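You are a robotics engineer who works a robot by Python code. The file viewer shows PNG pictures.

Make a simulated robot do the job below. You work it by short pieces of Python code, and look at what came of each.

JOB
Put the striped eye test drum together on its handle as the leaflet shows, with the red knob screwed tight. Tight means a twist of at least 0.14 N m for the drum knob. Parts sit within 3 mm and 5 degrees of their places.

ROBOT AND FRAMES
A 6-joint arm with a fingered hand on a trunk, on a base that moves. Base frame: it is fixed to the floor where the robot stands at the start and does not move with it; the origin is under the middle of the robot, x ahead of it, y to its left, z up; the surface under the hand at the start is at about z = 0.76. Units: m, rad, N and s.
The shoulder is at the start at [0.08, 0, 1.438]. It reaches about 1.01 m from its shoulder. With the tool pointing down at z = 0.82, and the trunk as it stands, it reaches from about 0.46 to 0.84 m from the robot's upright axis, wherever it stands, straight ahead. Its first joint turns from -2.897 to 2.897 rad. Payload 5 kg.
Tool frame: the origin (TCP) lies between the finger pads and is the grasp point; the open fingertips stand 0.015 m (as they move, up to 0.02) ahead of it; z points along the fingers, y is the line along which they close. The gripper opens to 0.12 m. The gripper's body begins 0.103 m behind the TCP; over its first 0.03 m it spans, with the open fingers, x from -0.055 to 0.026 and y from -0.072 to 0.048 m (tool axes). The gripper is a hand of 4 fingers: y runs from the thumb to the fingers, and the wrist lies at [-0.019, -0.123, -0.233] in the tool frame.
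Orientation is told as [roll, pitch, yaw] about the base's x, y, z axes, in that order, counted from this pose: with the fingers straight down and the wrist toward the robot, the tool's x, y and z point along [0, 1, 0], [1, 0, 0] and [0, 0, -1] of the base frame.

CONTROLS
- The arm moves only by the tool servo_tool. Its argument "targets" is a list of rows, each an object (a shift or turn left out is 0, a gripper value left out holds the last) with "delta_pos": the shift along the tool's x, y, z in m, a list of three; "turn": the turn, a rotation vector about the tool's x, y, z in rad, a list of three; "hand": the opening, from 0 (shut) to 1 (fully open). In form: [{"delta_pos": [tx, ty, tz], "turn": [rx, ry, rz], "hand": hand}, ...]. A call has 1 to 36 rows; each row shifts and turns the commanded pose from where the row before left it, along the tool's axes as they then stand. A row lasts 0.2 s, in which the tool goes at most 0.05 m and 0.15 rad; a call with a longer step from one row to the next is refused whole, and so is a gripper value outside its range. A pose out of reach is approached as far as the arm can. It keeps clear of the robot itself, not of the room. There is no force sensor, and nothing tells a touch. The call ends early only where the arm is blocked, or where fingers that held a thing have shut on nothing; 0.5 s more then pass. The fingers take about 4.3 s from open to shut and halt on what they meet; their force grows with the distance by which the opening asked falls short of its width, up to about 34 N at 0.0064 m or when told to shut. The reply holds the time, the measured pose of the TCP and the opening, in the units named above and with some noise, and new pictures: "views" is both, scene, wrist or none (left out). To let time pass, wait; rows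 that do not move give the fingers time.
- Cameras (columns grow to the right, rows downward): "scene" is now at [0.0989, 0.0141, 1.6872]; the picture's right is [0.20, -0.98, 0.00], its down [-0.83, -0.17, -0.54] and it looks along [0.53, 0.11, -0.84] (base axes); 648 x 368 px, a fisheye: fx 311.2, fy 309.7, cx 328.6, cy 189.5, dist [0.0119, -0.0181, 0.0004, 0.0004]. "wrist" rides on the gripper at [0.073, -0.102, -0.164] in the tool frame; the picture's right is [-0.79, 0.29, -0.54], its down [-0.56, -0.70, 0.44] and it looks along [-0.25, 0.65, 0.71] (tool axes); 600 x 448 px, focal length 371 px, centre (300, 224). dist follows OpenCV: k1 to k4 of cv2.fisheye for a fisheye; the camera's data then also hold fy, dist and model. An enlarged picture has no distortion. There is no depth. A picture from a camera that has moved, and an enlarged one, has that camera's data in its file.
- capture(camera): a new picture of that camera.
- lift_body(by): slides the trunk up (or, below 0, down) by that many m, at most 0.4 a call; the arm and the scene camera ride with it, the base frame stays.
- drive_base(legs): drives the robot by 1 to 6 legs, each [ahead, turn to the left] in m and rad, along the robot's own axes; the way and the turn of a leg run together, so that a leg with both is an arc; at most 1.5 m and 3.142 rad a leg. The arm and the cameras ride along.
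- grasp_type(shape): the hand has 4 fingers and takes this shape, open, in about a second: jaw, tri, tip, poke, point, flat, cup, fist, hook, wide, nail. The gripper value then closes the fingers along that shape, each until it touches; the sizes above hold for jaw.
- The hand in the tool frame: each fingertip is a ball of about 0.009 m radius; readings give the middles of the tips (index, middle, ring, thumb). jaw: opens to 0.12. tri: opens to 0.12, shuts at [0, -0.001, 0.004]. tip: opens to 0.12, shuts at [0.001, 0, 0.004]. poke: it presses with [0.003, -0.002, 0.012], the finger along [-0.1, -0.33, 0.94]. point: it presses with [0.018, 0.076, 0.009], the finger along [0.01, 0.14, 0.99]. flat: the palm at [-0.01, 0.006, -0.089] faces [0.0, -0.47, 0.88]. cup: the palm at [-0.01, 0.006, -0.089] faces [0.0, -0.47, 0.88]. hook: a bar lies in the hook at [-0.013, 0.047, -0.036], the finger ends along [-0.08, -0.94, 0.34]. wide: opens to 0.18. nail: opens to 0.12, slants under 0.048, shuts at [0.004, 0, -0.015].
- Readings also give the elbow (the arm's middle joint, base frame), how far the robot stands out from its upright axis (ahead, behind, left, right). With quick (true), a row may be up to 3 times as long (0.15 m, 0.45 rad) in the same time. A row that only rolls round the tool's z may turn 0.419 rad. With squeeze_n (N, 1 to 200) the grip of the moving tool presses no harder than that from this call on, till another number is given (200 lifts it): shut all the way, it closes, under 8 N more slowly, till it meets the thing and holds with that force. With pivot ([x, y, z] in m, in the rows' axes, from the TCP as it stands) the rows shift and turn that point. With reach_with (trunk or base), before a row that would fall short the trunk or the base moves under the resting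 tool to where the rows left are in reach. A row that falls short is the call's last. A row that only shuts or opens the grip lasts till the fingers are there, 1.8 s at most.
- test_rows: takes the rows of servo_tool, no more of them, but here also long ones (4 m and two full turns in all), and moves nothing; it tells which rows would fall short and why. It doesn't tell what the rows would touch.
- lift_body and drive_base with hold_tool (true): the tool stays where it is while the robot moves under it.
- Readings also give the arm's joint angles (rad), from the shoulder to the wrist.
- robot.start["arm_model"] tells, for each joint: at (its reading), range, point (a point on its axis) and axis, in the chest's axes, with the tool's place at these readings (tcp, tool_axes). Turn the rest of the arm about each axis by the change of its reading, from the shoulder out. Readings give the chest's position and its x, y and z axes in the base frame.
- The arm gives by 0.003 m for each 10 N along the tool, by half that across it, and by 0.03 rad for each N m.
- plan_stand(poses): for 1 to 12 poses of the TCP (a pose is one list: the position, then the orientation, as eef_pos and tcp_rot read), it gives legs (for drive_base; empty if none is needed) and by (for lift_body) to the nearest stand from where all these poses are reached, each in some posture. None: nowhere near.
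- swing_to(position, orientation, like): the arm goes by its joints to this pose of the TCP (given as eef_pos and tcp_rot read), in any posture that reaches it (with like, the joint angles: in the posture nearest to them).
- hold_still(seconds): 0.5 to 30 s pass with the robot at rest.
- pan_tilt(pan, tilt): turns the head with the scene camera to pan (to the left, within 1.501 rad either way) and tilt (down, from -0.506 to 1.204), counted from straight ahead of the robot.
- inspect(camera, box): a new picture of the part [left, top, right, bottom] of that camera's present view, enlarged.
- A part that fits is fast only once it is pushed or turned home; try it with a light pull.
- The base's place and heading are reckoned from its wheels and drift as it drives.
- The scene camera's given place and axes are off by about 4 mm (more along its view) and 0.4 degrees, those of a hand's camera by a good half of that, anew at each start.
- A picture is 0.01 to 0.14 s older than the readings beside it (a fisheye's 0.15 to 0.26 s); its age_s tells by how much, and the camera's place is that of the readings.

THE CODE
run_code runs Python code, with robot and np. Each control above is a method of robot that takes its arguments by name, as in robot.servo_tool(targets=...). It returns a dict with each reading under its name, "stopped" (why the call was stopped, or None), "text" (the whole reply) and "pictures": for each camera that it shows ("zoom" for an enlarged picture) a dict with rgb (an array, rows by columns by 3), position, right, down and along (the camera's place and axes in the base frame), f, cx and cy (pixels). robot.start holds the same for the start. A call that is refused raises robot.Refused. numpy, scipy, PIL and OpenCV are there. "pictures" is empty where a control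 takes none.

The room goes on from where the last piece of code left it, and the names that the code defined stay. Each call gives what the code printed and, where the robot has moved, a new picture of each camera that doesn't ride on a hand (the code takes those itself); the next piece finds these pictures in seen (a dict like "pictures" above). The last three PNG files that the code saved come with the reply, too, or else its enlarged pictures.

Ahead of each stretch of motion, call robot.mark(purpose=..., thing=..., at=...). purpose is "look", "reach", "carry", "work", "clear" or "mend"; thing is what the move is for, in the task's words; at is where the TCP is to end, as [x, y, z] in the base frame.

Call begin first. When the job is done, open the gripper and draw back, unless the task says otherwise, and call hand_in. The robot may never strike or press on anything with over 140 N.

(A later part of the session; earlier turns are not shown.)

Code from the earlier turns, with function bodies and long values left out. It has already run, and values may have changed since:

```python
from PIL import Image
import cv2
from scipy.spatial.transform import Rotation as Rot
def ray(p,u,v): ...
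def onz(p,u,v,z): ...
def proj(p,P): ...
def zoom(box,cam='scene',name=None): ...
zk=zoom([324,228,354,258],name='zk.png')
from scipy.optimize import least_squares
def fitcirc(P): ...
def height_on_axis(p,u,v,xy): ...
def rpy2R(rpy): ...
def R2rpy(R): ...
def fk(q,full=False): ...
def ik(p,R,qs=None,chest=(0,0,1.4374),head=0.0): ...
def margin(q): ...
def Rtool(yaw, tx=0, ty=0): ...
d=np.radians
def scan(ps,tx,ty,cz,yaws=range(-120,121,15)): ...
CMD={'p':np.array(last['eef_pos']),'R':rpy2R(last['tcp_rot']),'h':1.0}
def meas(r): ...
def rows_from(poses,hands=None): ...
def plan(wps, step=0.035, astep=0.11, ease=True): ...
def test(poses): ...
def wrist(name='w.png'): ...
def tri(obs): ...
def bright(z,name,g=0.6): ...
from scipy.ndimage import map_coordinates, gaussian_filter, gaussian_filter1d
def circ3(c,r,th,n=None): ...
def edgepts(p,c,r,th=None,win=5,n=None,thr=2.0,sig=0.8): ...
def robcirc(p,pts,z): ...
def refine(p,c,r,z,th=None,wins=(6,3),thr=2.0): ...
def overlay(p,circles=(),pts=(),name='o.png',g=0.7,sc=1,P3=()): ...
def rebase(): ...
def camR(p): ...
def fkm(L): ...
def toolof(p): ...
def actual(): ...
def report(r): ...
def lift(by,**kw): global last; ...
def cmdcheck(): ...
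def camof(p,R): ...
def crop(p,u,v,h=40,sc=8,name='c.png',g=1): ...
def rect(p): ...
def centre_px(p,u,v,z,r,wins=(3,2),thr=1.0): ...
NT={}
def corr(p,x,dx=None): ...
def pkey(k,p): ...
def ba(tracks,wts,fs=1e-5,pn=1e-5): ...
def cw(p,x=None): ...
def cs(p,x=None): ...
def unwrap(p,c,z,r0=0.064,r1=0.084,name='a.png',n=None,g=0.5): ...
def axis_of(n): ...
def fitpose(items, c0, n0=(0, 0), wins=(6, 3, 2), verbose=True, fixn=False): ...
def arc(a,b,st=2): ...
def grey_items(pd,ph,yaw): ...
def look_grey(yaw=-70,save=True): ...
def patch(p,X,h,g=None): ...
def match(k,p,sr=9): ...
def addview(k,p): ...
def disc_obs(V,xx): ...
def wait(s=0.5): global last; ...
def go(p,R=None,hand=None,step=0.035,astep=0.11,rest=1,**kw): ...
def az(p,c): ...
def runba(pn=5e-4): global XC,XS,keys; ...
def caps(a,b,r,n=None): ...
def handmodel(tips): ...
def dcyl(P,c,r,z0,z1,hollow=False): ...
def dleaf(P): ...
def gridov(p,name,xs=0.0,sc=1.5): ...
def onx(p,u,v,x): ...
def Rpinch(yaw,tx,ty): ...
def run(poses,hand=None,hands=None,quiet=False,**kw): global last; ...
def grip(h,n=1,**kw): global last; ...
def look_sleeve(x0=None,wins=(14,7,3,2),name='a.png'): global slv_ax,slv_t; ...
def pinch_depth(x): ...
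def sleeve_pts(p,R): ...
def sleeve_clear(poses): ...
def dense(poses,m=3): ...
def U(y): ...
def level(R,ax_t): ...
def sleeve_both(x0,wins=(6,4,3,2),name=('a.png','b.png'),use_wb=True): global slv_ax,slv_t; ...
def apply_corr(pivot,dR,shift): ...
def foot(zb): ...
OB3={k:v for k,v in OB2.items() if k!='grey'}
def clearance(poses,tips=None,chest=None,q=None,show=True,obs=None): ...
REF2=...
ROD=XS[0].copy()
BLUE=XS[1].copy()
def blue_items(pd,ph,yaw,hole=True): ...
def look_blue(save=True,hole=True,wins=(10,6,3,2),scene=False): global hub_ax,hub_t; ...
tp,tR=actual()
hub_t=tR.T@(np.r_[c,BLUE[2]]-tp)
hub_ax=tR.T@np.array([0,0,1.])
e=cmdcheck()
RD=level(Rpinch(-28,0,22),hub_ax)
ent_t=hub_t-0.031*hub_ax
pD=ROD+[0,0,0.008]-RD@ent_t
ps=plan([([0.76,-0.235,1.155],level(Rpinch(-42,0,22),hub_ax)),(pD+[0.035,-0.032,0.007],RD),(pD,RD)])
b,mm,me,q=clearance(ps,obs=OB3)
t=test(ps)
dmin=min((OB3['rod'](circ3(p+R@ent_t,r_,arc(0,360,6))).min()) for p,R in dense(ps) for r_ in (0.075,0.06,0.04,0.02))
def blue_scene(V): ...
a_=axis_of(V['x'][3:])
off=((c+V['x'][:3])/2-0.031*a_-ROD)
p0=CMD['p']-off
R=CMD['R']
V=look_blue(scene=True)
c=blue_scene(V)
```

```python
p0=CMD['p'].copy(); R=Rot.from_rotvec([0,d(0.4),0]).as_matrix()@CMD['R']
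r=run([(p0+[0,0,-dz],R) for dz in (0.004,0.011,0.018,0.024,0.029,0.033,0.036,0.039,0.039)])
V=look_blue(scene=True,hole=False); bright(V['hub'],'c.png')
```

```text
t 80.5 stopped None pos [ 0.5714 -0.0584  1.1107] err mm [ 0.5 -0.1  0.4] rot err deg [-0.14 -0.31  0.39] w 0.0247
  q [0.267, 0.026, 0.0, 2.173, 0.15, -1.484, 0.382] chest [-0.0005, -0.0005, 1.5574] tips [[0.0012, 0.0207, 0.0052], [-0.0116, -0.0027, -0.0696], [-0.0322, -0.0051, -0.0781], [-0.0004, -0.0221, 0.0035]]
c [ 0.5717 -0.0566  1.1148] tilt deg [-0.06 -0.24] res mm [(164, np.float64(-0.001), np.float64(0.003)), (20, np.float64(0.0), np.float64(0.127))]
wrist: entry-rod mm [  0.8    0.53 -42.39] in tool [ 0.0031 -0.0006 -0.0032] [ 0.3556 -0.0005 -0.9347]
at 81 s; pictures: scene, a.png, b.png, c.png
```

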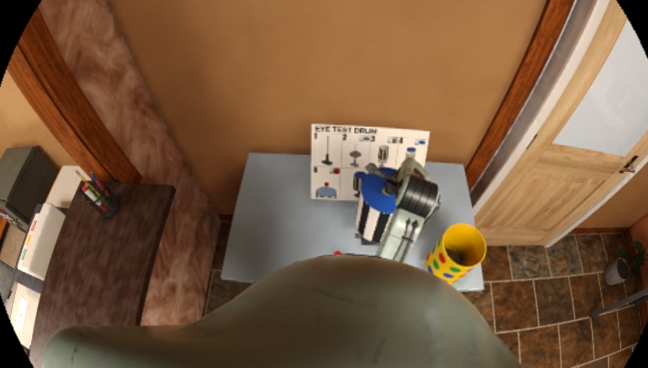

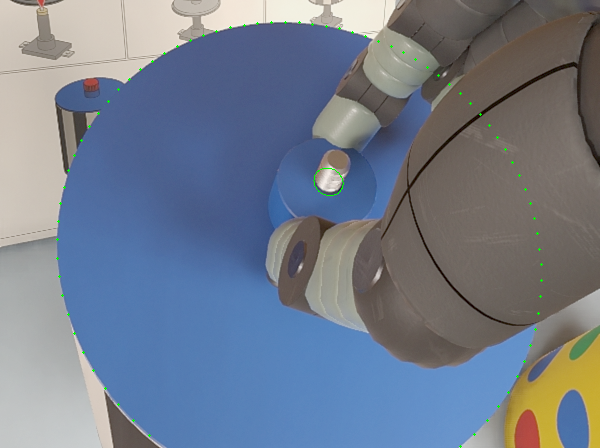

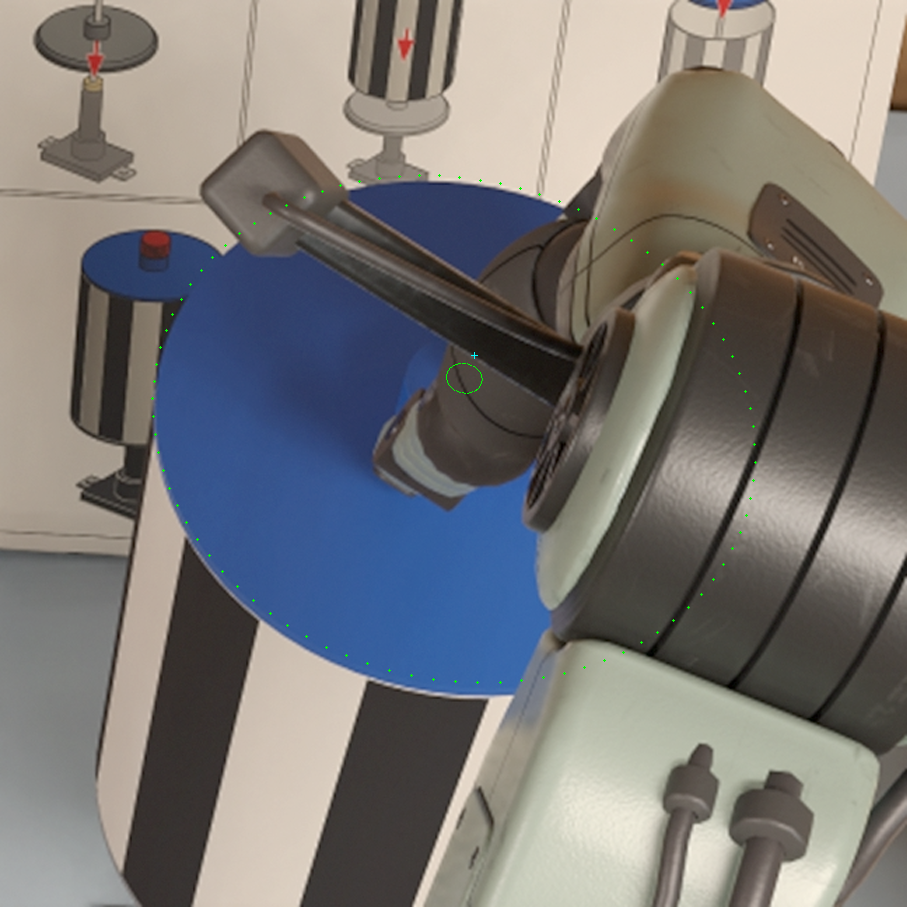

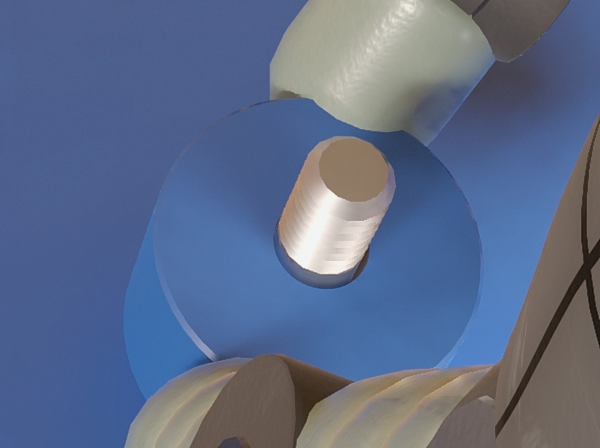

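```python
NT['rod'].append(('w',V['hub'],*centre_px(V['hub'],354,169,ROD[2],0.003)))
print('rod by wrist now',onz(cw(V['hub']),*NT['rod'][-1][2:],ROD[2]))
robot.mark(purpose='clear',thing='blue top disc',at=[float(x) for x in CMD['p']+[0,0,0.05]])
grip(0.45)
KN=None
for zk_ in (0.781,0.783,0.785):
    print(zk_,[refine(cs(p),onz(cs(p),u,v,zk_),0.0155,zk_,th=arc(-70,85,3),wins=(4,2))[:2] for p,u,v in ((zk,323,312),(REF2['knob'],321,317))])
for zk_ in (0.763,0.765):
    print(zk_,[refine(cs(p),onz(cs(p),u,v,0.783),0.0155,zk_,th=arc(110,260,3),wins=(4,2))[:2] for p,u,v in ((zk,323,312),(REF2['knob'],321,317))])
def yawrange(ty,tx,chest,z=1.135,m=0.04):
    out=[]
    for sgn in (-1,1):
        y0=-7-ty*1.3; q=[0.1,0.2,0,2,0,-1.7,0]; y=y0
        while abs(y-y0)<200:
            q,e=ik(np.r_[ROD[:2],z],Rpinch(y,tx,ty),q,chest)
            if e>5e-4 or margin(q)<m: break
            y+=3*sgn
        out.append(round(y-3*sgn))
    return out,out[1]-out[0]
for back in (0,0.05,0.1,0.15):
    print(back,[(ty,yawrange(ty,0,(-back,0,1.559))) for ty in (-15,0,15,30)])
```

```text
[353.1 169.1] 3.06 0.034
rod by wrist now [ 0.5727 -0.0569  1.1262]
t 82.1 stopped None pos [ 0.5715 -0.0584  1.1103] err mm [ 0.6 -0.2 -0. ] rot err deg [-0.15 -0.29  0.36] w 0.0536
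  q [0.267, 0.026, 0.0, 2.171, 0.15, -1.484, 0.382] chest [-0.0004, -0.0004, 1.5574] tips [[-0.0002, 0.0364, 0.0049], [-0.0108, -0.0044, -0.0558], [-0.033, -0.0087, -0.0658], [0.0002, -0.0373, 0.0035]]
0.781 [(array([0.4725, 0.0569]), np.float64(0.014967238685438436)), (array([0.4724, 0.057 ]), np.float64(0.014786992242962657))]
0.783 [(array([0.4717, 0.0568]), np.float64(0.014931692718044695)), (array([0.4713, 0.0569]), np.float64(0.014771659178605673))]
0.785 [(array([0.4708, 0.0567]), np.float64(0.01492393638046644)), (array([0.4703, 0.0568]), np.float64(0.014693268901879062))]
0.763 [(array([0.473, 0.057]), np.float64(0.014942391454998696)), (array([0.4727, 0.057 ]), np.float64(0.014988543483686275))]
0.765 [(array([0.4722, 0.0569]), np.float64(0.014964471189597366)), (array([0.4718, 0.0569]), np.float64(0.015019144049063791))]
0 [(-15, ([-50, 76], 126)), (0, ([-64, 56], 120)), (15, ([-86, 42], 128)), (30, ([-106, 35], 141))]
0.05 [(-15, ([-56, 84], 140)), (0, ([-73, 65], 138)), (15, ([-92, 52], 144)), (30, ([-112, 44], 156))]
0.1 [(-15, ([-66, 94], 160)), (0, ([-82, 80], 162)), (15, ([-98, 70], 168)), (30, ([-118, 71], 189))]
0.15 [(-15, ([-84, 112], 196)), (0, ([-94, 113], 207)), (15, ([-110, 78], 188)), (30, ([-127, 53], 180))]
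at 82 s; pictures: scene
```

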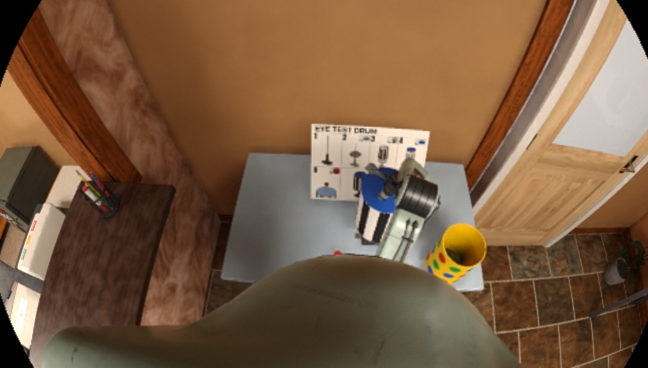

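```python
KN=np.array([0.4724,0.057,0.781])
OB5={k:OB3[k] for k in('rod','yellow','leaf','table')}; OB5['drum']=lambda P:dcyl(P,ROD,0.0755,0.889,1.097); OB5['hub']=lambda P:dcyl(P,ROD,0.015,1.09,1.115); OB5['stand']=lambda P:dcyl(P,ROD,0.07,0.76,0.78)
tri_o=[[0.011,0.069,0.004],[-0.011,0.069,0.005],[-0.036,0.07,0],[0,-0.07,0.002]]; tri_h=[[0.011,0.034,0.004],[-0.011,0.034,0.005],[-0.036,0.07,0],[0,-0.035,0.002]]
p0=CMD['p'].copy(); R=CMD['R']
for yaw in (-30,-50,-70,-90):
    Rk=Rpinch(yaw,0,0); GK=np.r_[KN[:2],0.778]; preK=GK+[-0.012,0.03,0.085]
    ps=plan([(p0+[0,0,0.04],R),([0.52,0.04,1.155],Rpinch(-28+(yaw+28)*.2,0,12)),([0.46,0.125,1.08],Rpinch(-28+(yaw+28)*.6,0,2)),([0.455,0.11,0.95],Rk),(preK,Rk)])
    print('yaw',yaw,len(ps)); b,mm,me,q=clearance(ps[2:],obs=OB5); clearance([(preK,Rk)],tri_o,q=q,obs=OB5); b,mm,me,q=clearance([(preK+(GK-preK)*t,Rk) for t in(.3,.6,1)],tri_h,q=q,obs=OB5); print(q); t=test(ps+[(GK,Rk)])
```

```text
yaw -30 17
margin 0.17 ikerr 0.0 {'rod': (0.022, 'index', 0), 'yellow': (0.251, 'ring', 0), 'leaf': (0.221, 'index', 14), 'table': (0.085, 'index', 14), 'drum': (0.041, 'index', 0), 'hub': (0.025, 'index', 0), 'stand': (0.101, 'index', 14)}
margin 0.81 ikerr 0.0 {'rod': (0.077, 'ring', 0), 'yellow': (0.262, 'ring', 0), 'leaf': (0.192, 'index', 0), 'table': (0.085, 'middle', 0), 'drum': (0.005, 'ring', 0), 'hub': (0.158, 'palm', 0), 'stand': (0.079, 'ring', 0)}
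margin 0.9 ikerr 0.0 {'rod': (0.047, 'ring', 2), 'yellow': (0.233, 'ring', 2), 'leaf': (0.175, 'index', 2), 'table': (0.0, 'middle', 2), 'drum': (0.001, 'ring', 0), 'hub': (0.171, 'palm', 0), 'stand': (-0.006, 'ring', 2)}
[-0.3536 -0.1393  0.      1.408  -0.6201 -0.9213  1.1727]
every row is in reach
fingertips at the last pose, as now bent (base frame): [[0.504, 0.038, 0.772], [0.463, 0.048, 0.833], [0.449, 0.031, 0.843], [0.44, 0.074, 0.773]]
yaw -50 17
margin 0.12 ikerr 0.0 {'rod': (0.022, 'index', 0), 'yellow': (0.251, 'ring', 0), 'leaf': (0.229, 'index', 14), 'table': (0.085, 'index', 14), 'drum': (0.038, 'index', 14), 'hub': (0.025, 'index', 0), 'stand': (0.098, 'index', 14)}
margin 0.57 ikerr 0.0 {'rod': (0.087, 'middle', 0), 'yellow': (0.251, 'ring', 0), 'leaf': (0.205, 'index', 0), 'table': (0.085, 'middle', 0), 'drum': (0.015, 'middle', 0), 'hub': (0.166, 'palm', 0), 'stand': (0.079, 'middle', 0)}
margin 0.65 ikerr 0.0 {'rod': (0.066, 'ring', 2), 'yellow': (0.22, 'ring', 2), 'leaf': (0.185, 'index', 2), 'table': (0.0, 'middle', 2), 'drum': (0.013, 'ring', 0), 'hub': (0.178, 'palm', 0), 'stand': (0.009, 'ring', 2)}
[-0.4357 -0.0542  0.      1.3232 -0.6818 -1.1741  1.5499]
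every row is in reach
fingertips at the last pose, as now bent (base frame): [[0.496, 0.028, 0.772], [0.461, 0.052, 0.833], [0.442, 0.04, 0.843], [0.449, 0.084, 0.773]]
yaw -70 17
margin 0.01 ikerr 0.0 {'rod': (0.022, 'index', 0), 'yellow': (0.25, 'ring', 0), 'leaf': (0.24, 'index', 14), 'table': (0.085, 'index', 14), 'drum': (0.038, 'index', 14), 'hub': (0.025, 'index', 0), 'stand': (0.1, 'index', 14)}
margin 0.35 ikerr 0.0 {'rod': (0.087, 'index', 0), 'yellow': (0.252, 'ring', 0), 'leaf': (0.224, 'index', 0), 'table': (0.085, 'middle', 0), 'drum': (0.016, 'index', 0), 'hub': (0.165, 'palm', 0), 'stand': (0.08, 'index', 0)}
margin 0.43 ikerr 0.0 {'rod': (0.077, 'index', 2), 'yellow': (0.221, 'ring', 2), 'leaf': (0.201, 'index', 2), 'table': (0.0, 'middle', 2), 'drum': (0.025, 'palm', 2), 'hub': (0.177, 'palm', 0), 'stand': (0.029, 'index', 2)}
[-0.4639  0.0539  0.      1.2018 -0.6536 -1.388   1.8524]
every row is in reach
fingertips at the last pose, as now bent (base frame): [[0.485, 0.022, 0.772], [0.461, 0.056, 0.833], [0.438, 0.052, 0.843], [0.46, 0.091, 0.773]]
yaw -90 18
margin 0.0 ikerr 0.0302 {'rod': (0.021, 'index', 1), 'yellow': (0.25, 'ring', 0), 'leaf': (0.238, 'cam', 15), 'table': (0.085, 'index', 15), 'drum': (0.041, 'index', 0), 'hub': (0.025, 'index', 0), 'stand': (0.105, 'index', 15)}
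margin 0.18 ikerr 0.0 {'rod': (0.101, 'index', 0), 'yellow': (0.259, 'index', 0), 'leaf': (0.238, 'cam', 0), 'table': (0.085, 'middle', 0), 'drum': (0.029, 'index', 0), 'hub': (0.167, 'palm', 0), 'stand': (0.086, 'index', 0)}
margin 0.26 ikerr 0.0 {'rod': (0.086, 'index', 2), 'yellow': (0.235, 'ring', 2), 'leaf': (0.189, 'cam', 2), 'table': (0.0, 'middle', 2), 'drum': (0.028, 'palm', 2), 'hub': (0.179, 'palm', 0), 'stand': (0.034, 'index', 2)}
[-0.4502  0.1731  0.      1.0499 -0.573  -1.545   2.1314]
would fall short: row 9, 10, 11, 12, 13, 14 (row 9: joint 5 at its end (1 is at the shoulder); short by 0.02 m and 0.07 rad; another posture of the arm reaches the last pose; with reach_with the robot looks for a place from which the rows are in reach)
fingertips at the last pose, as now bent (base frame): [[0.473, 0.02, 0.772], [0.461, 0.06, 0.833], [0.439, 0.064, 0.843], [0.472, 0.093, 0.773]]
at 82 s; pictures: scene
```

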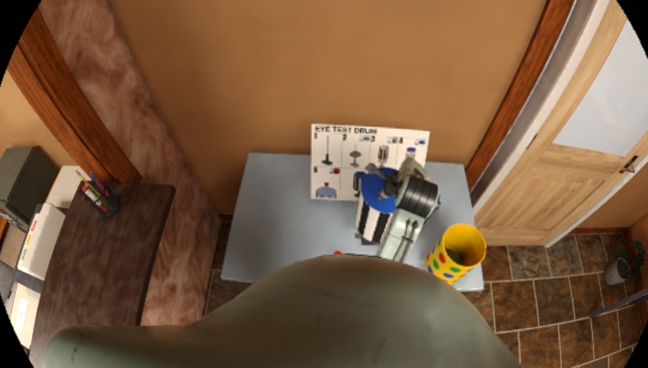

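```python
Rk=Rpinch(-65,0,0); GK=np.r_[KN[:2],0.778]; preK=GK+[-0.02,0.05,0.075]
ps=plan([(p0+[0,0,0.042],R),([0.52,0.04,1.157],Rpinch(-30,0,13)),([0.46,0.125,1.08],Rpinch(-40,0,4)),([0.452,0.125,0.95],Rpinch(-57,0,0)),(preK,Rk)])
b,mm,me,q=clearance(dense(ps)[6:],obs=OB5); clearance(dense(ps)[:7],obs=OB5); clearance([(preK,Rk)],tri_o,q=q,obs=OB5); t=test(ps+[(GK,Rk)])
if 'every row is in reach' in t['text'] and min(v[0] for v in b.values())>0.01:
    robot.mark(purpose='reach',thing='red knob',at=[float(x) for x in GK])
    r=run(ps,hands=[0.45]*8+[0.9]*(len(ps)-8))
    last=robot.grasp_type(shape='tri'); CMD['h']=1.0; report(last)
    w=wrist('w.png'); u,v=proj(cw(w),KN)[0]; wk=zoom([u-50,v-37,u+50,v+38],'wrist'); overlay(cw(wk),[(KN,0.015)],name='a.png')
    DR2=zoom([335,155,431,251]); overlay(cs(DR2),[(np.r_[ROD[:2],1.096],0.075),(np.r_[ROD[:2],0.892],0.075)],name='b.png',sc=1.4,P3=[ROD])
```

```text
margin 0.16 ikerr 0.0 {'rod': (0.02, 'index', 3), 'yellow': (0.245, 'ring', 0), 'leaf': (0.239, 'index', 44), 'table': (0.075, 'index', 44), 'drum': (0.04, 'index', 0), 'hub': (0.026, 'index', 3), 'stand': (0.108, 'index', 44)}
margin 0.31 ikerr 0.0 {'rod': (0.022, 'thumb', 2), 'yellow': (0.215, 'ring', 0), 'leaf': (0.263, 'index', 0), 'table': (0.314, 'elbow', 0), 'drum': (0.003, 'index', 0), 'hub': (0.011, 'thumb', 1), 'stand': (0.32, 'index', 0)}
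margin 0.39 ikerr 0.0 {'rod': (0.107, 'index', 0), 'yellow': (0.272, 'ring', 0), 'leaf': (0.22, 'index', 0), 'table': (0.075, 'middle', 0), 'drum': (0.035, 'index', 0), 'hub': (0.187, 'palm', 0), 'stand': (0.083, 'index', 0)}
every row is in reach
fingertips at the last pose, as now bent (base frame): [[0.488, 0.023, 0.772], [0.461, 0.055, 0.833], [0.439, 0.049, 0.843], [0.457, 0.09, 0.773]]
t 86.0 stopped None pos [0.4512 0.1047 0.8507] err mm [-1.2 -2.3 -2.3] rot err deg [-0.23 -0.35  0.28] w 0.11
  q [-0.606, -0.023, 0.0, 1.511, -0.642, -1.602, 1.754] chest [-0.0003, -0.0003, 1.5574] tips [[-0.0001, 0.0629, 0.0053], [-0.0108, -0.0044, -0.0558], [-0.033, -0.0087, -0.0658], [-0.0007, -0.0641, 0.0038]]
t 86.9 stopped None pos [0.4512 0.1046 0.8509] err mm [-1.2 -2.4 -2.1] rot err deg [-0.23 -0.36  0.32] w 0.112
  q [-0.606, -0.023, 0.0, 1.511, -0.642, -1.602, 1.752] chest [-0.0004, -0.0004, 1.5574] tips [[0.0098, 0.0687, 0.0041], [-0.0123, 0.062, 0.005], [-0.033, -0.0087, -0.0658], [-0.0005, -0.0694, 0.0013]]
at 87 s; pictures: scene, w.png, a.png, b.png
```

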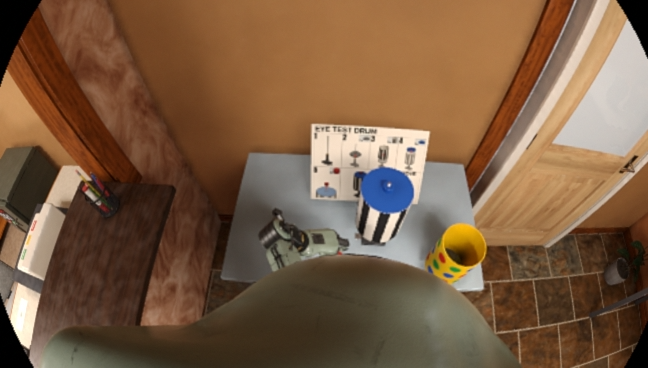

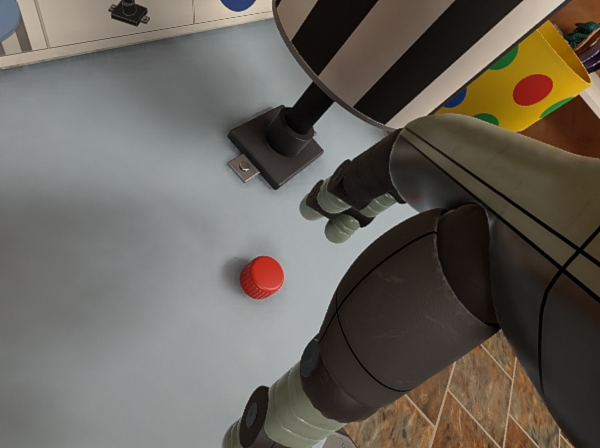

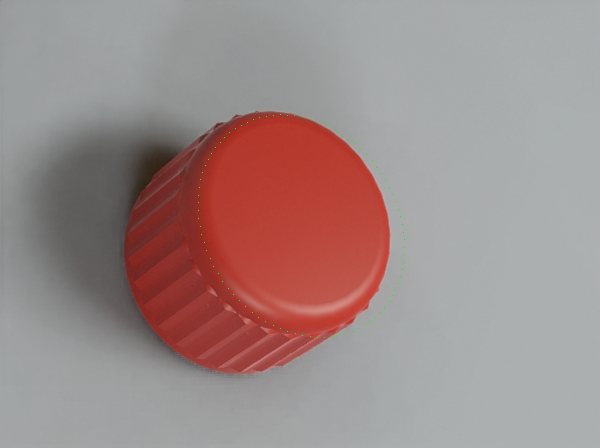

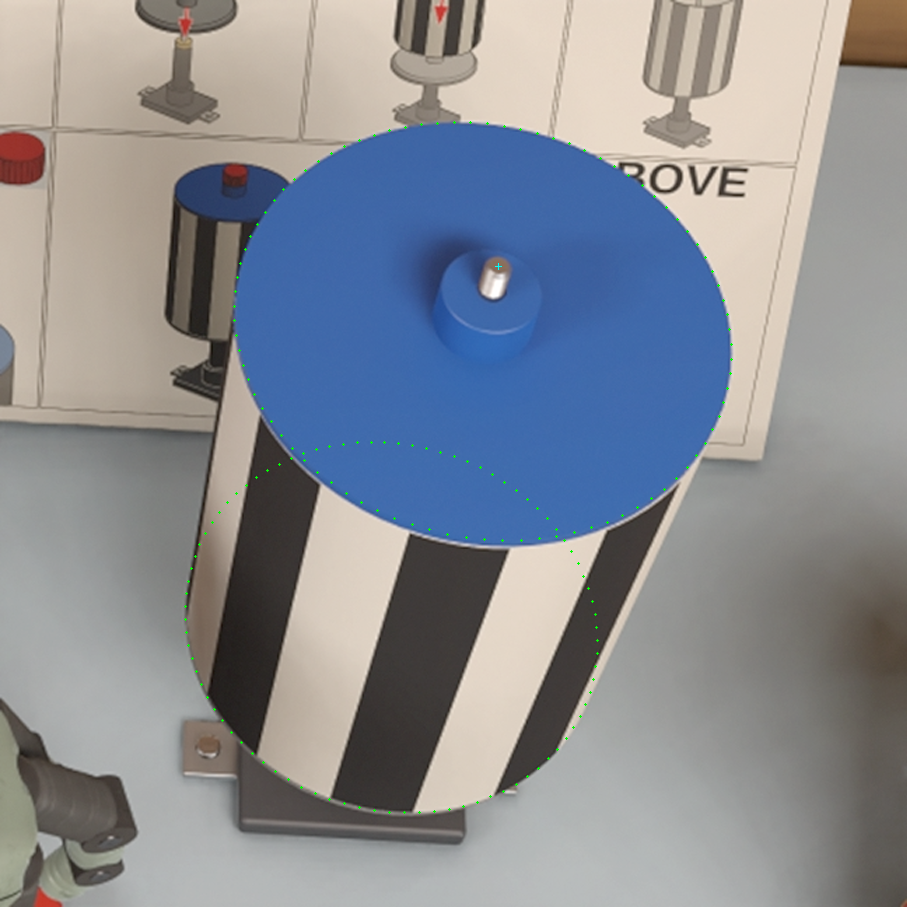

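```python
def redmask(p):
    f=gaussian_filter(p['rgb'].astype(float),(0.7,0.7,0)); s=(f[...,0]-np.maximum(f[...,1],f[...,2]))/(f.sum(2)+20)
    return s
def knob_contour(p,c,thr=0.19):
    m=(redmask(p)>thr).astype(np.uint8); m=cv2.morphologyEx(m,cv2.MORPH_OPEN,np.ones((3,3)))
    cn,_=cv2.findContours(m,cv2.RETR_EXTERNAL,cv2.CHAIN_APPROX_NONE); uv=proj(p,c)[0]
    cn=[k for k in cn if cv2.contourArea(k)>200]; k=max(cn,key=lambda k:cv2.pointPolygonTest(k,(float(uv[0]),float(uv[1])),True))
    return k[:,0].astype(float)
def knob_res(p,pts,top,a_,Rr,H,fil=0.0022):
    D=np.array([ray(p,u,v)[1] for u,v in pts]) if pts.shape[1]==2 else pts
    o=p['position']; mid=top-a_*H/2; t0=D@(mid-o); ts=np.linspace(-0.02,0.02,161)
    P=o+D[:,None,:]*(t0[:,None]+ts)[:,:,None]-mid; h=P@a_; r=np.linalg.norm(P-h[...,None]*a_,axis=2)
    f=np.where(h>0,fil,0.0008); qx=r-(Rr-f); qy=abs(h)-(H/2-f)
    sd=np.hypot(np.maximum(qx,0),np.maximum(qy,0))+np.minimum(np.maximum(qx,qy),0)-f
    return sd.min(1)+0.5*t0/p['f']
PVk=[cs(zk),cs(REF2['knob']),cw(wk)]
CT=[np.array([ray(p,u,v)[1] for u,v in knob_contour(p,KN)[::k]]) for p,k in zip(PVk,(4,4,5))]
zax=np.array([0,0,1.])
def f(y):
    return np.r_[np.concatenate([knob_res(p,D,y[:3]+np.r_[dxy,0],zax,y[3],y[4],y[5]) for p,D,dxy in zip(PVk,CT,(y[6:8],y[8:10],[0,0]))]),y[6:10]*0.3]
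s=least_squares(f,np.r_[KN,0.015,0.018,0.002,0,0,0,0],x_scale=1e-3,diff_step=None,loss='soft_l1',f_scale=2e-4); print(s.x*1000,np.median(abs(s.fun))*1000)
KN=s.x[:3].copy(); KR,KH,KF=s.x[3:6]
```

```text
[473.9642  57.1918 783.7068  15.3535  21.8358   6.9554  -0.283   -0.0852
  -0.6051  -0.0732] 0.0845799617512973
at 87 s; pictures: none, as the robot has not moved
```

```python
g=lambda y: f(np.r_[y[:5],0.003,y[5:]])
s=least_squares(g,np.r_[0.4735,0.057,0.781,0.015,0.018,0,0,0,0],x_scale=1e-3,loss='soft_l1',f_scale=2e-4); print(s.x*1000,np.median(abs(s.fun))*1000)
KN=s.x[:3].copy(); KR,KH=s.x[3:5]; KF=0.003
GK=np.r_[KN[:2],0.7795]-Rk@np.array([0,0.0005,0])
ps=plan([(GK+[-0.003,0.008,0.036],Rk),(GK,Rk)],step=0.011); print(len(ps))
OB5['knob']=lambda P:dcyl(P,KN,0.015,0.76,KN[2])
tri_h=[[0.011,0.034,0.004],[-0.011,0.034,0.005],[-0.033,-0.009,-0.066],[0,-0.035,0.002]]
clearance(ps,tri_h,obs=OB5); b,*_=clearance(ps,obs=OB5)
if b['drum'][0]>0.005:
    r=run(ps+[ps[-1]],hand=0.42)
    wk2=zoom([222,245,362,350],'wrist'); tp,tR=toolof(wk2); p=cw(wk2)
    D=np.array([ray(p,u,v)[1] for u,v in knob_contour(p,KN)[::4]])
    s=least_squares(lambda y:knob_res(p,D,y,zax,KR,KH,KF),KN,x_scale=1e-3,loss='cauchy',f_scale=2e-4); print(s.x*1000,np.median(abs(s.fun))*1000,'in tool',tR.T@(s.x-tp))
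    T=[tp+tR@np.array(t) for t in last['fingertips']]; print(T)
    overlay(p,[(s.x,0.0125)],P3=T,name='a.png')
```

```text
[473.9636  57.4584 781.3417  15.2773  19.1503  -0.5315  -0.3774  -0.8809
  -0.3691] 0.10305085527834552
11
margin 0.4 ikerr 0.0 {'rod': (0.076, 'index', 9), 'yellow': (0.251, 'middle', 9), 'leaf': (0.196, 'index', 10), 'table': (0.001, 'middle', 10), 'drum': (0.021, 'index', 6), 'hub': (0.179, 'palm', 3), 'stand': (0.029, 'index', 10), 'knob': (0.009, 'thumb', 10)}
margin 0.4 ikerr 0.0 {'rod': (0.056, 'index', 10), 'yellow': (0.237, 'middle', 9), 'leaf': (0.19, 'index', 10), 'table': (0.001, 'middle', 10), 'drum': (0.01, 'index', 4), 'hub': (0.179, 'palm', 3), 'stand': (0.002, 'index', 9), 'knob': (0.037, 'middle', 8)}
t 89.8 stopped None pos [0.4736 0.0569 0.7777] err mm [-0.1 -1.  -1.8] rot err deg [-0.25 -0.17  0.42] w 0.0514
  q [-0.463, 0.026, 0.0, 1.23, -0.674, -1.332, 1.784] chest [-0.0004, -0.0004, 1.5574] tips [[0.0108, 0.0343, 0.0049], [-0.0117, 0.0336, 0.0041], [-0.033, -0.0087, -0.0658], [-0.0003, -0.0347, 0.0029]]
[474.2946  57.8061 782.8848] 0.07878731193641889 in tool [ 0.001  -0.0005 -0.0052]
[array([0.4981, 0.0306, 0.773 ]), array([0.4775, 0.0215, 0.7737]), array([0.4399, 0.0509, 0.8434]), array([0.4585, 0.0881, 0.7746])]
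at 90 s; pictures: scene, a.png
```

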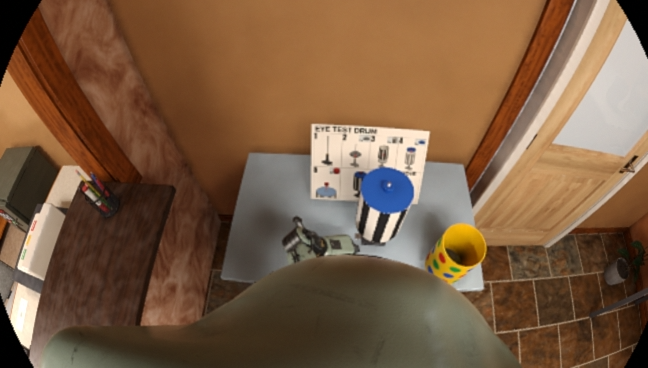

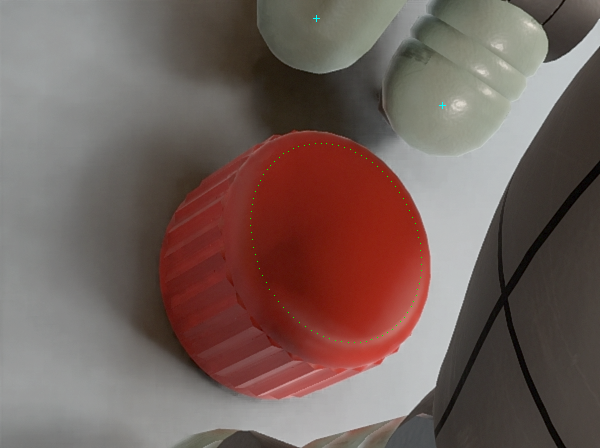

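```python
grip(0.0,squeeze_n=15)
kn_t=tR.T@(s.x-tp); kn_ax=tR.T@zax
def look_knob(name='a.png',fit_tilt=True,box=(222,245,362,350)):
    global kn_t,kn_ax
    wk=zoom(box,'wrist'); tp,tR=toolof(wk); p=cw(wk); c=tp+tR@kn_t
    pts=knob_contour(p,c-0.005*zax)
    hull=cv2.convexHull(pts.astype(np.float32)); keep=np.array([abs(cv2.pointPolygonTest(hull,(u,v),True))<1.6 for u,v in pts]); pts=pts[keep][::3]
    D=np.array([ray(p,u,v)[1] for u,v in pts]); a_=tR@kn_ax; n0=np.array([-a_[1],a_[0]])
    def g(y):
        e=knob_res(p,D,y[:3],axis_of(y[3:]),KR,KH,KF); return np.r_[np.where(e<0,0.5*e,e),(y[3:]-n0)*(0.004 if fit_tilt else 1)]
    x=np.r_[c,n0]
    for fs_ in (6e-4,1.5e-4): sol=least_squares(g,x,x_scale=[1e-3]*3+[.03]*2,loss='cauchy',f_scale=fs_); x=sol.x
    a_=axis_of(x[3:]); kn_t,kn_ax=tR.T@(x[:3]-tp),tR.T@a_
    print('knob top',x[:3],'tilt',np.degrees(x[3:]).round(1),'in tool',kn_t,'bottom-rod mm',((x[:3]-KH*a_-ROD)*1000).round(2),'res',round(np.median(abs(sol.fun))*1000,3))
    if name: overlay(p,[(x[:3],0.0123,x[3:]),(x[:3]-KH*a_,0.015,x[3:]),(ROD,0.003)],name=name)
    return x,wk
xk,wk3=look_knob()
Rk=CMD['R']; p0=CMD['p'].copy(); RS=Rpinch(52,0,0)
hov=ROD+[0,0,0.03+KH]-RS@kn_t
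ps=plan([(p0+[-0.004,0.012,0.04],Rk),([0.452,0.115,0.93],Rpinch(-45,0,0)),([0.465,0.115,1.08],Rpinch(-5,0,0)),([0.52,0.035,1.17],Rpinch(28,0,0)),(hov+[-0.008,0.014,0],Rpinch(42,0,0))],astep=0.125)
print(len(ps)); OB5.pop('knob'); b,mm,me,q=clearance(dense(ps),obs=OB5); print(q); t=test(ps)
```

```text
t 91.9 stopped None pos [0.4736 0.057  0.7778] err mm [-0.2 -0.9 -1.7] rot err deg [-0.25 -0.19  0.43] w 0.0231
  q [-0.463, 0.026, 0.0, 1.23, -0.674, -1.332, 1.784] chest [-0.0004, -0.0004, 1.5574] tips [[0.0123, 0.0189, 0.0037], [-0.0117, 0.0196, 0.0032], [-0.0324, -0.0088, -0.0725], [0.0003, -0.0204, 0.0027]]
knob top [0.4755 0.0626 0.7861] tilt [-16.4   1.8] in tool [ 0.0041 -0.0042 -0.0083] bottom-rod mm [ -96.09  114.36 -358.46] res 0.042
20
margin 0.06 ikerr 0.0 {'rod': (0.029, 'thumb', 59), 'yellow': (0.252, 'middle', 0), 'leaf': (0.196, 'index', 0), 'table': (0.006, 'index', 0), 'drum': (0.024, 'palm', 0), 'hub': (0.038, 'thumb', 59), 'stand': (0.036, 'index', 0)}
[ 0.325   0.3282  0.      2.0368  0.5976 -1.9423 -0.7147]
every row is in reach
fingertips at the last pose, as now bent (base frame): [[0.574, -0.021, 1.162], [0.59, -0.039, 1.162], [0.584, -0.073, 1.238], [0.553, -0.057, 1.163]]
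at 92 s; pictures: scene, a.png
```

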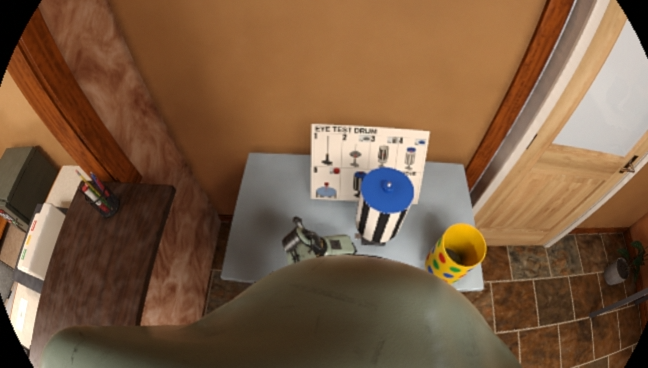

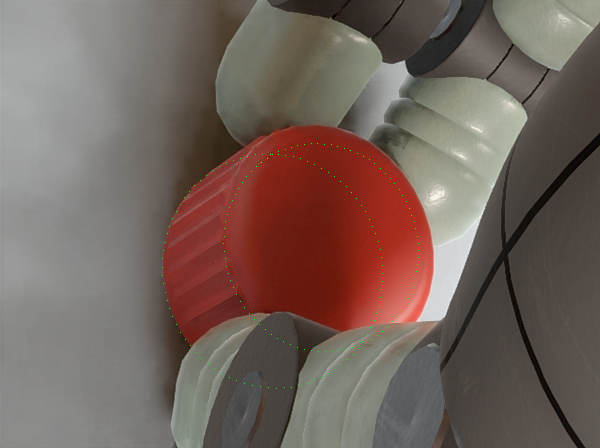

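```python
tp,tR=actual(); kn_t=tR.T@(s.x-tp); kn_ax=tR.T@zax
def look_knob(name='a.png',box=(222,245,362,350),axis=None,quiet=False):
    global kn_t
    wk=zoom(box,'wrist'); tp,tR=toolof(wk); p=cw(wk); c=tp+tR@kn_t
    pts=knob_contour(p,c-0.005*zax)
    if last['gripper_width']<0.045: pts=pts[pts[:,1]<302+max(0,last['gripper_width']-0.024)*3500]
    D=np.array([ray(p,u,v)[1] for u,v in pts[::3]]); a_=tR@kn_ax if axis is None else axis
    x=c
    for fs_ in (6e-4,1.5e-4): sol=least_squares(lambda y:knob_res(p,D,y,a_,KR,KH,KF),x,x_scale=1e-3,loss='cauchy',f_scale=fs_); x=sol.x
    kn_t=tR.T@(x-tp)
    if not quiet: print('knob top',x,'in tool',kn_t,'bottom-rod mm',((x-KH*a_-ROD)*1000).round(2),'res',round(np.median(abs(sol.fun))*1000,3),'bbox',pts.min(0),pts[:,0].max())
    n=np.array([-a_[1],a_[0]])
    if name: overlay(p,[(x,0.0123,n),(x-KH*a_,0.015,n),(ROD,0.003)],name=name)
    return x,wk
xk,wk3=look_knob()
hov=ROD+[0,0,0.026+KH]-RS@kn_t
ps=plan([(p0+[-0.004,0.012,0.04],Rk),([0.452,0.115,0.93],Rpinch(-45,0,0)),([0.465,0.115,1.08],Rpinch(-5,0,0)),([0.52,0.035,1.165],Rpinch(28,0,0)),(hov,Rpinch(42,0,0))],astep=0.125)
b,mm,me,q=clearance(dense(ps),obs=OB5); t=test(ps)
if 'every row is in reach' in t['text'] and b['drum'][0]>0.015:
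    robot.mark(purpose='carry',thing='red knob',at=[float(ROD[0]),float(ROD[1]),1.138])
    r=run(ps+[ps[-1]]*3)
    xk,wk4=look_knob()
    w=wrist(None); u,v=proj(cw(w),ROD)[0]; wr=zoom([u-70,v-80,u+110,v+55],'wrist'); overlay(cw(wr),[(ROD,0.003),(np.r_[ROD[:2],1.1145],0.015)],name='b.png')
    sk=zoom([375,160,405,190]); u,v=proj(cs(sk),ROD+[0,0,.02])[0]; overlay(cs(sk),[(xk,0.0123),(ROD,0.003)],name='c.png',sc=3)
    Image.open('c.png').crop((int(3*u-380),int(3*v-380),int(3*u+380),int(3*v+380))).save('c.png')
```

```text
knob top [0.4746 0.0567 0.7829] in tool [ 0.0008  0.0007 -0.0051] bottom-rod mm [ -96.39  113.83 -362.42] res 0.078 bbox [163. 125.] 432.0
margin 0.06 ikerr 0.0 {'rod': (0.03, 'thumb', 58), 'yellow': (0.252, 'middle', 0), 'leaf': (0.196, 'index', 0), 'table': (0.006, 'index', 0), 'drum': (0.024, 'palm', 0), 'hub': (0.038, 'thumb', 59), 'stand': (0.036, 'index', 0)}
every row is in reach
fingertips at the last pose, as now bent (base frame): [[0.577, -0.037, 1.161], [0.593, -0.055, 1.161], [0.587, -0.089, 1.237], [0.555, -0.073, 1.162]]
t 96.6 stopped None pos [ 0.5735 -0.0582  1.1662] err mm [ 2.4  0.  -0. ] rot err deg [-0.18 -0.33 -0.17] w 0.0226
  q [0.356, 0.339, 0.0, 2.014, 0.606, -1.939, -0.744] chest [-0.0004, -0.0003, 1.5574] tips [[0.0123, 0.0189, 0.0037], [-0.0117, 0.0196, 0.0032], [-0.0325, -0.0051, -0.0784], [0.0003, -0.0204, 0.0027]]
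knob top [ 0.5735 -0.0572  1.1709] in tool [ 0.0007  0.0006 -0.0048] bottom-rod mm [ 2.54 -0.23 25.63] res 0.088 bbox [161. 126.] 431.0
at 97 s; pictures: scene, a.png, b.png, c.png
```

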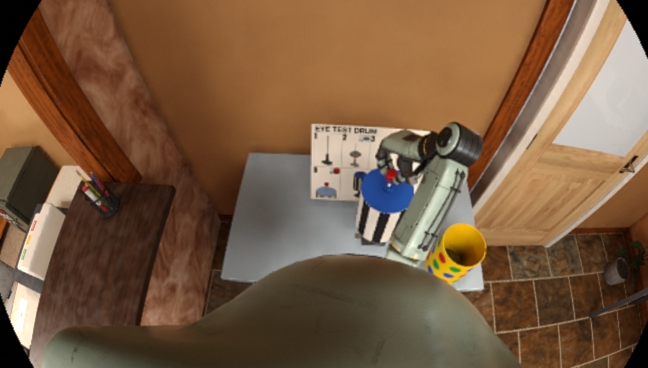

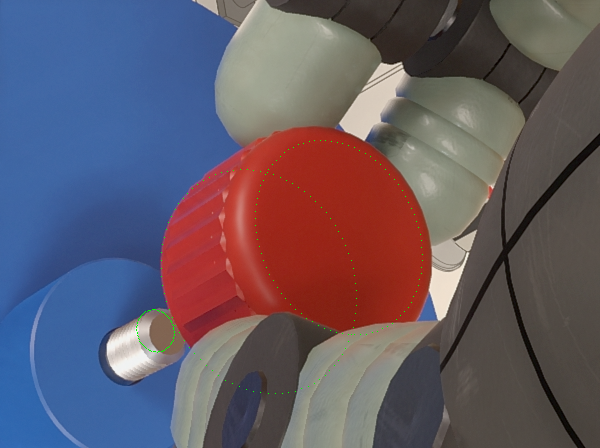

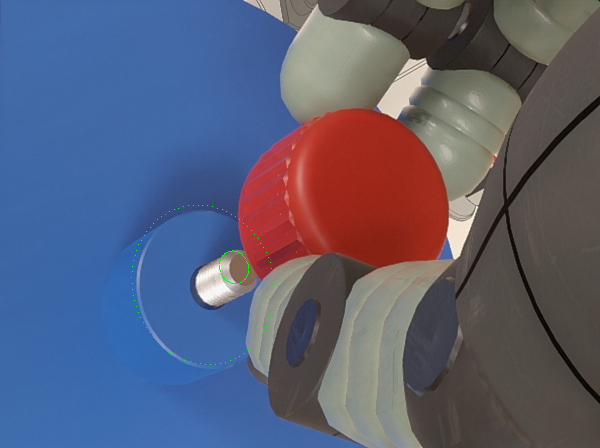

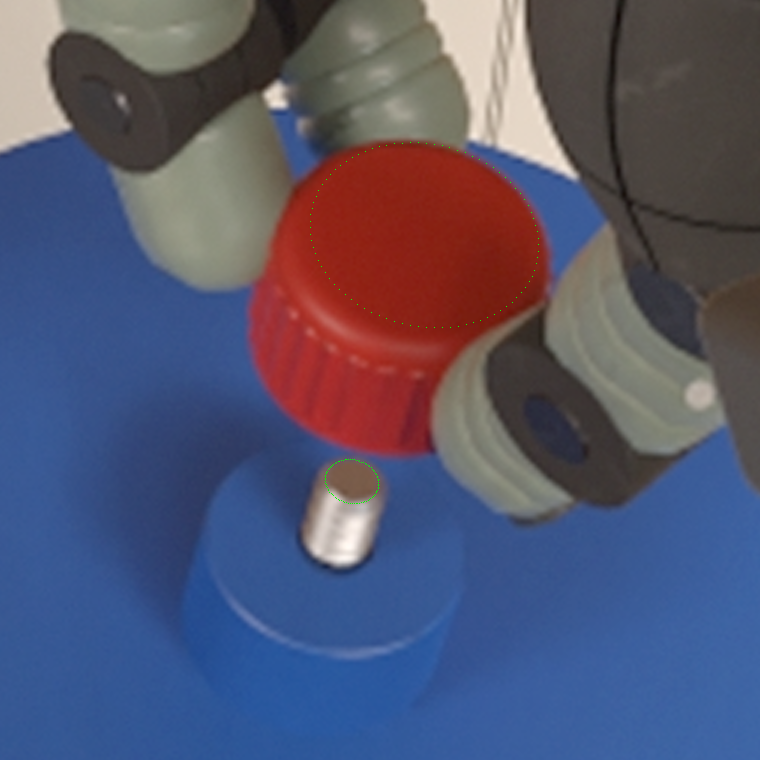

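```python
def knob_scene(c,name='c.png',freez=False,quiet=False):
    sk=zoom([375,160,405,190]); p=cs(sk); pts=knob_contour(p,c-0.005*zax)
    hull=cv2.convexHull(pts.astype(np.float32)); keep=np.array([abs(cv2.pointPolygonTest(hull,(u,v),True))<1.2 for u,v in pts]); pts=pts[keep]
    D=np.array([ray(p,u,v)[1] for u,v in pts]); x=c[:2]
    def g(y):
        e=knob_res(p,D,np.r_[y,c[2]],zax,KR,KH,KF); return np.where(e<0,0.6*e,e)
    for fs_ in (8e-4,2e-4): sol=least_squares(g,x,x_scale=1e-3,loss='cauchy',f_scale=fs_); x=sol.x
    x=np.r_[x,c[2]]; u,v=proj(p,x)[0]; onax=height_on_axis(p,u,v,ROD[:2])
    if not quiet: print('scene knob-rod mm',((x-ROD)[:2]*1000).round(2),'top z if on axis',round(onax[2],4),'res',round(np.median(abs(sol.fun))*1000,3))
    if name:
        u,v=proj(p,ROD+[0,0,.005])[0]; overlay(p,[(x,0.0123)],name=name,sc=3)
        Image.open(name).crop((int(3*u-330),int(3*v-330),int(3*u+330),int(3*v+330))).save(name)
    return x,onax,sk
knob_scene(xk,None)
RS=Rot.from_rotvec(np.radians([0.1,0.25,0])).as_matrix()@Rpinch(52,0,0)
r=go(CMD['p']+[-0.0012,-0.0003,-0.0225],RS,step=0.008,rest=3)
xk,wk4=look_knob(); xsn,_,_=knob_scene(xk)
```

```text
scene knob-rod mm [1.18 0.69] top z if on axis 1.1724 res 0.121
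t 98.3 stopped None pos [ 0.5703 -0.0579  1.1432] err mm [ 0.3  0.6 -0.5] rot err deg [ 0.1  -0.17  0.32] w 0.0227
  q [0.374, 0.353, 0.0, 1.909, 0.675, -1.962, -0.922] chest [-0.0004, -0.0005, 1.5574] tips [[0.0096, 0.0187, 0.0045], [-0.0117, 0.0196, 0.0032], [-0.0325, -0.0051, -0.0784], [0.0003, -0.0204, 0.0027]]
knob top [ 0.5704 -0.0573  1.1478] in tool [ 0.0003  0.0006 -0.0046] bottom-rod mm [-0.66 -0.19  2.45] res 0.087 bbox [163. 129.] 432.0
scene knob-rod mm [ 0.07 -1.02] top z if on axis 1.1481 res 0.11
at 98 s; pictures: scene, a.png, c.png
```

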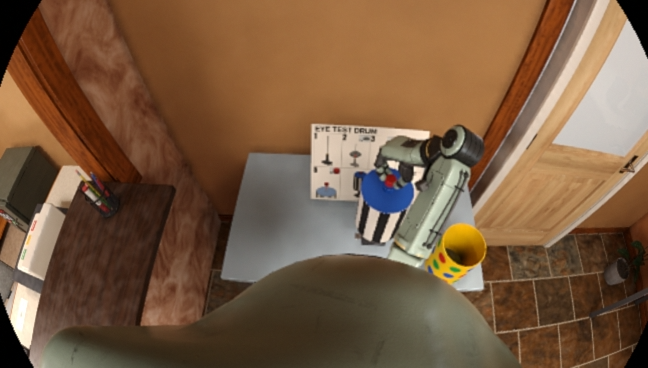

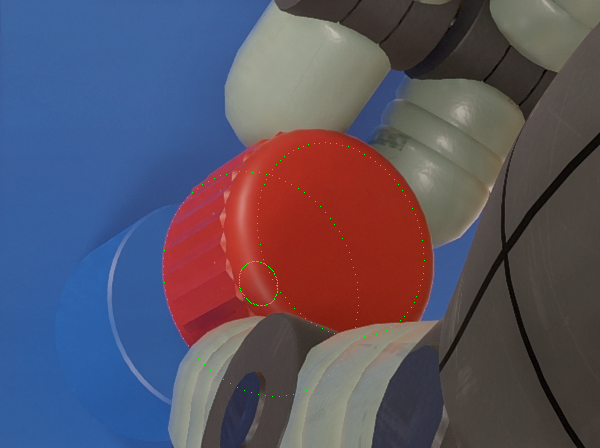

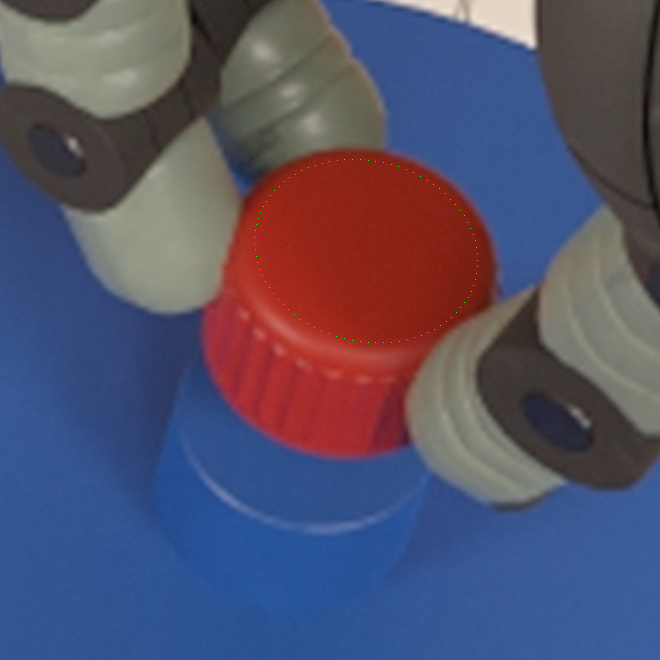

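```python
p0=CMD['p']+[0.0003,0.0005,0]; R=CMD['R']
r=run([(p0+[0,0,-dz],R) for dz in (0.0015,0.0035,0.0055,0.007,0.007,0.007)])
xk,wk4=look_knob(); xsn,_,_=knob_scene(xk)
```

```text
t 99.6 stopped None pos [ 0.5711 -0.058   1.1346] err mm [ 0.8 -0.  -2.1] rot err deg [ 0.11 -0.13  0.29] w 0.0226
  q [0.372, 0.34, 0.0, 1.902, 0.67, -1.944, -0.934] chest [0.0, -0.0005, 1.5574] tips [[0.0096, 0.0187, 0.0045], [-0.0117, 0.0196, 0.0032], [-0.0325, -0.0051, -0.0784], [0.0003, -0.0204, 0.0027]]
knob top [ 0.5715 -0.0576  1.1391] in tool [-0.0001  0.0007 -0.0046] bottom-rod mm [ 0.48 -0.46 -6.19] res 0.097 bbox [165. 130.] 434.0
scene knob-rod mm [ 0.65 -0.21] top z if on axis 1.1401 res 0.1
at 100 s; pictures: scene, a.png, c.png
```

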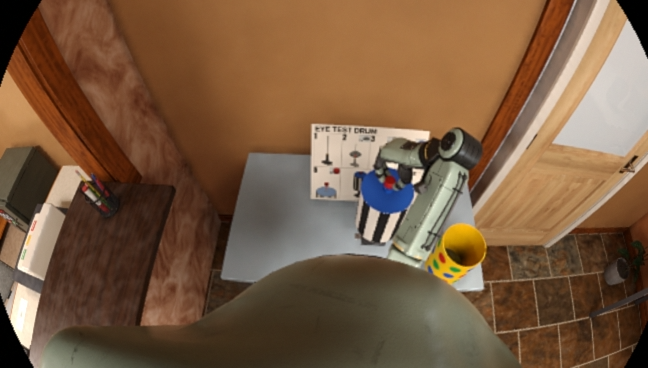

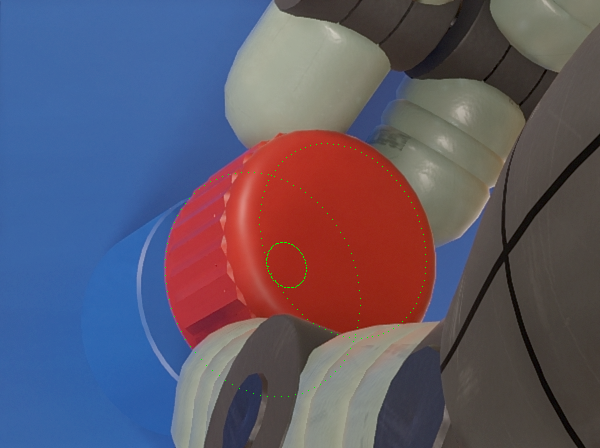

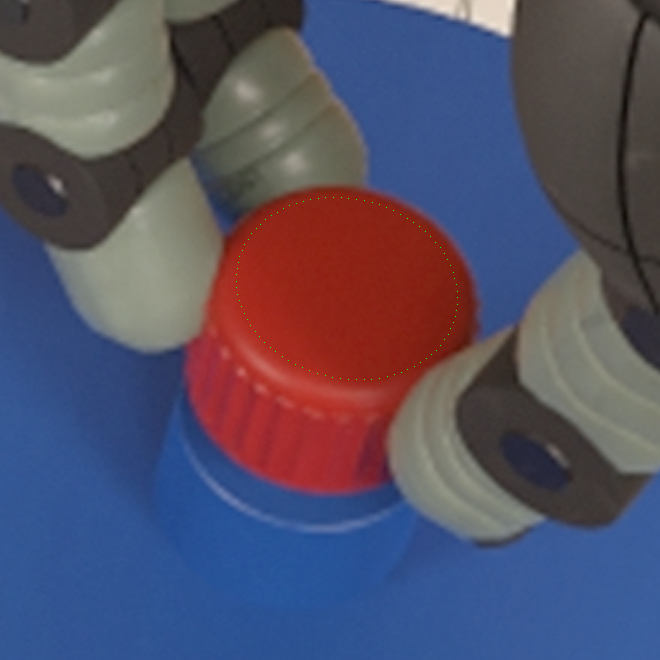

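```python
p0=CMD['p'].copy()
r=run([(p0+[0,0,-dz],R) for dz in (0.002,0.004,0.0055,0.0055,0.0055)])
xk,wk5=look_knob(); xsn,_,_=knob_scene(xk)
```

```text
t 100.7 stopped None pos [ 0.5706 -0.056   1.1321] err mm [0.3 2.  0.9] rot err deg [ 0.21 -0.26  0.26] w 0.0226
  q [0.372, 0.337, 0.0, 1.895, 0.668, -1.934, -0.941] chest [-0.0019, 0.0001, 1.558] tips [[0.0096, 0.0187, 0.0045], [-0.0117, 0.0196, 0.0032], [-0.0325, -0.0051, -0.0784], [0.0003, -0.0204, 0.0027]]
knob top [ 0.571  -0.0555  1.1376] in tool [-0.      0.0007 -0.0055] bottom-rod mm [-0.02  1.61 -7.75] res 0.083 bbox [169. 127.] 438.0
scene knob-rod mm [ 0.9  -0.23] top z if on axis 1.1389 res 0.095
at 101 s; pictures: scene, a.png, c.png
```

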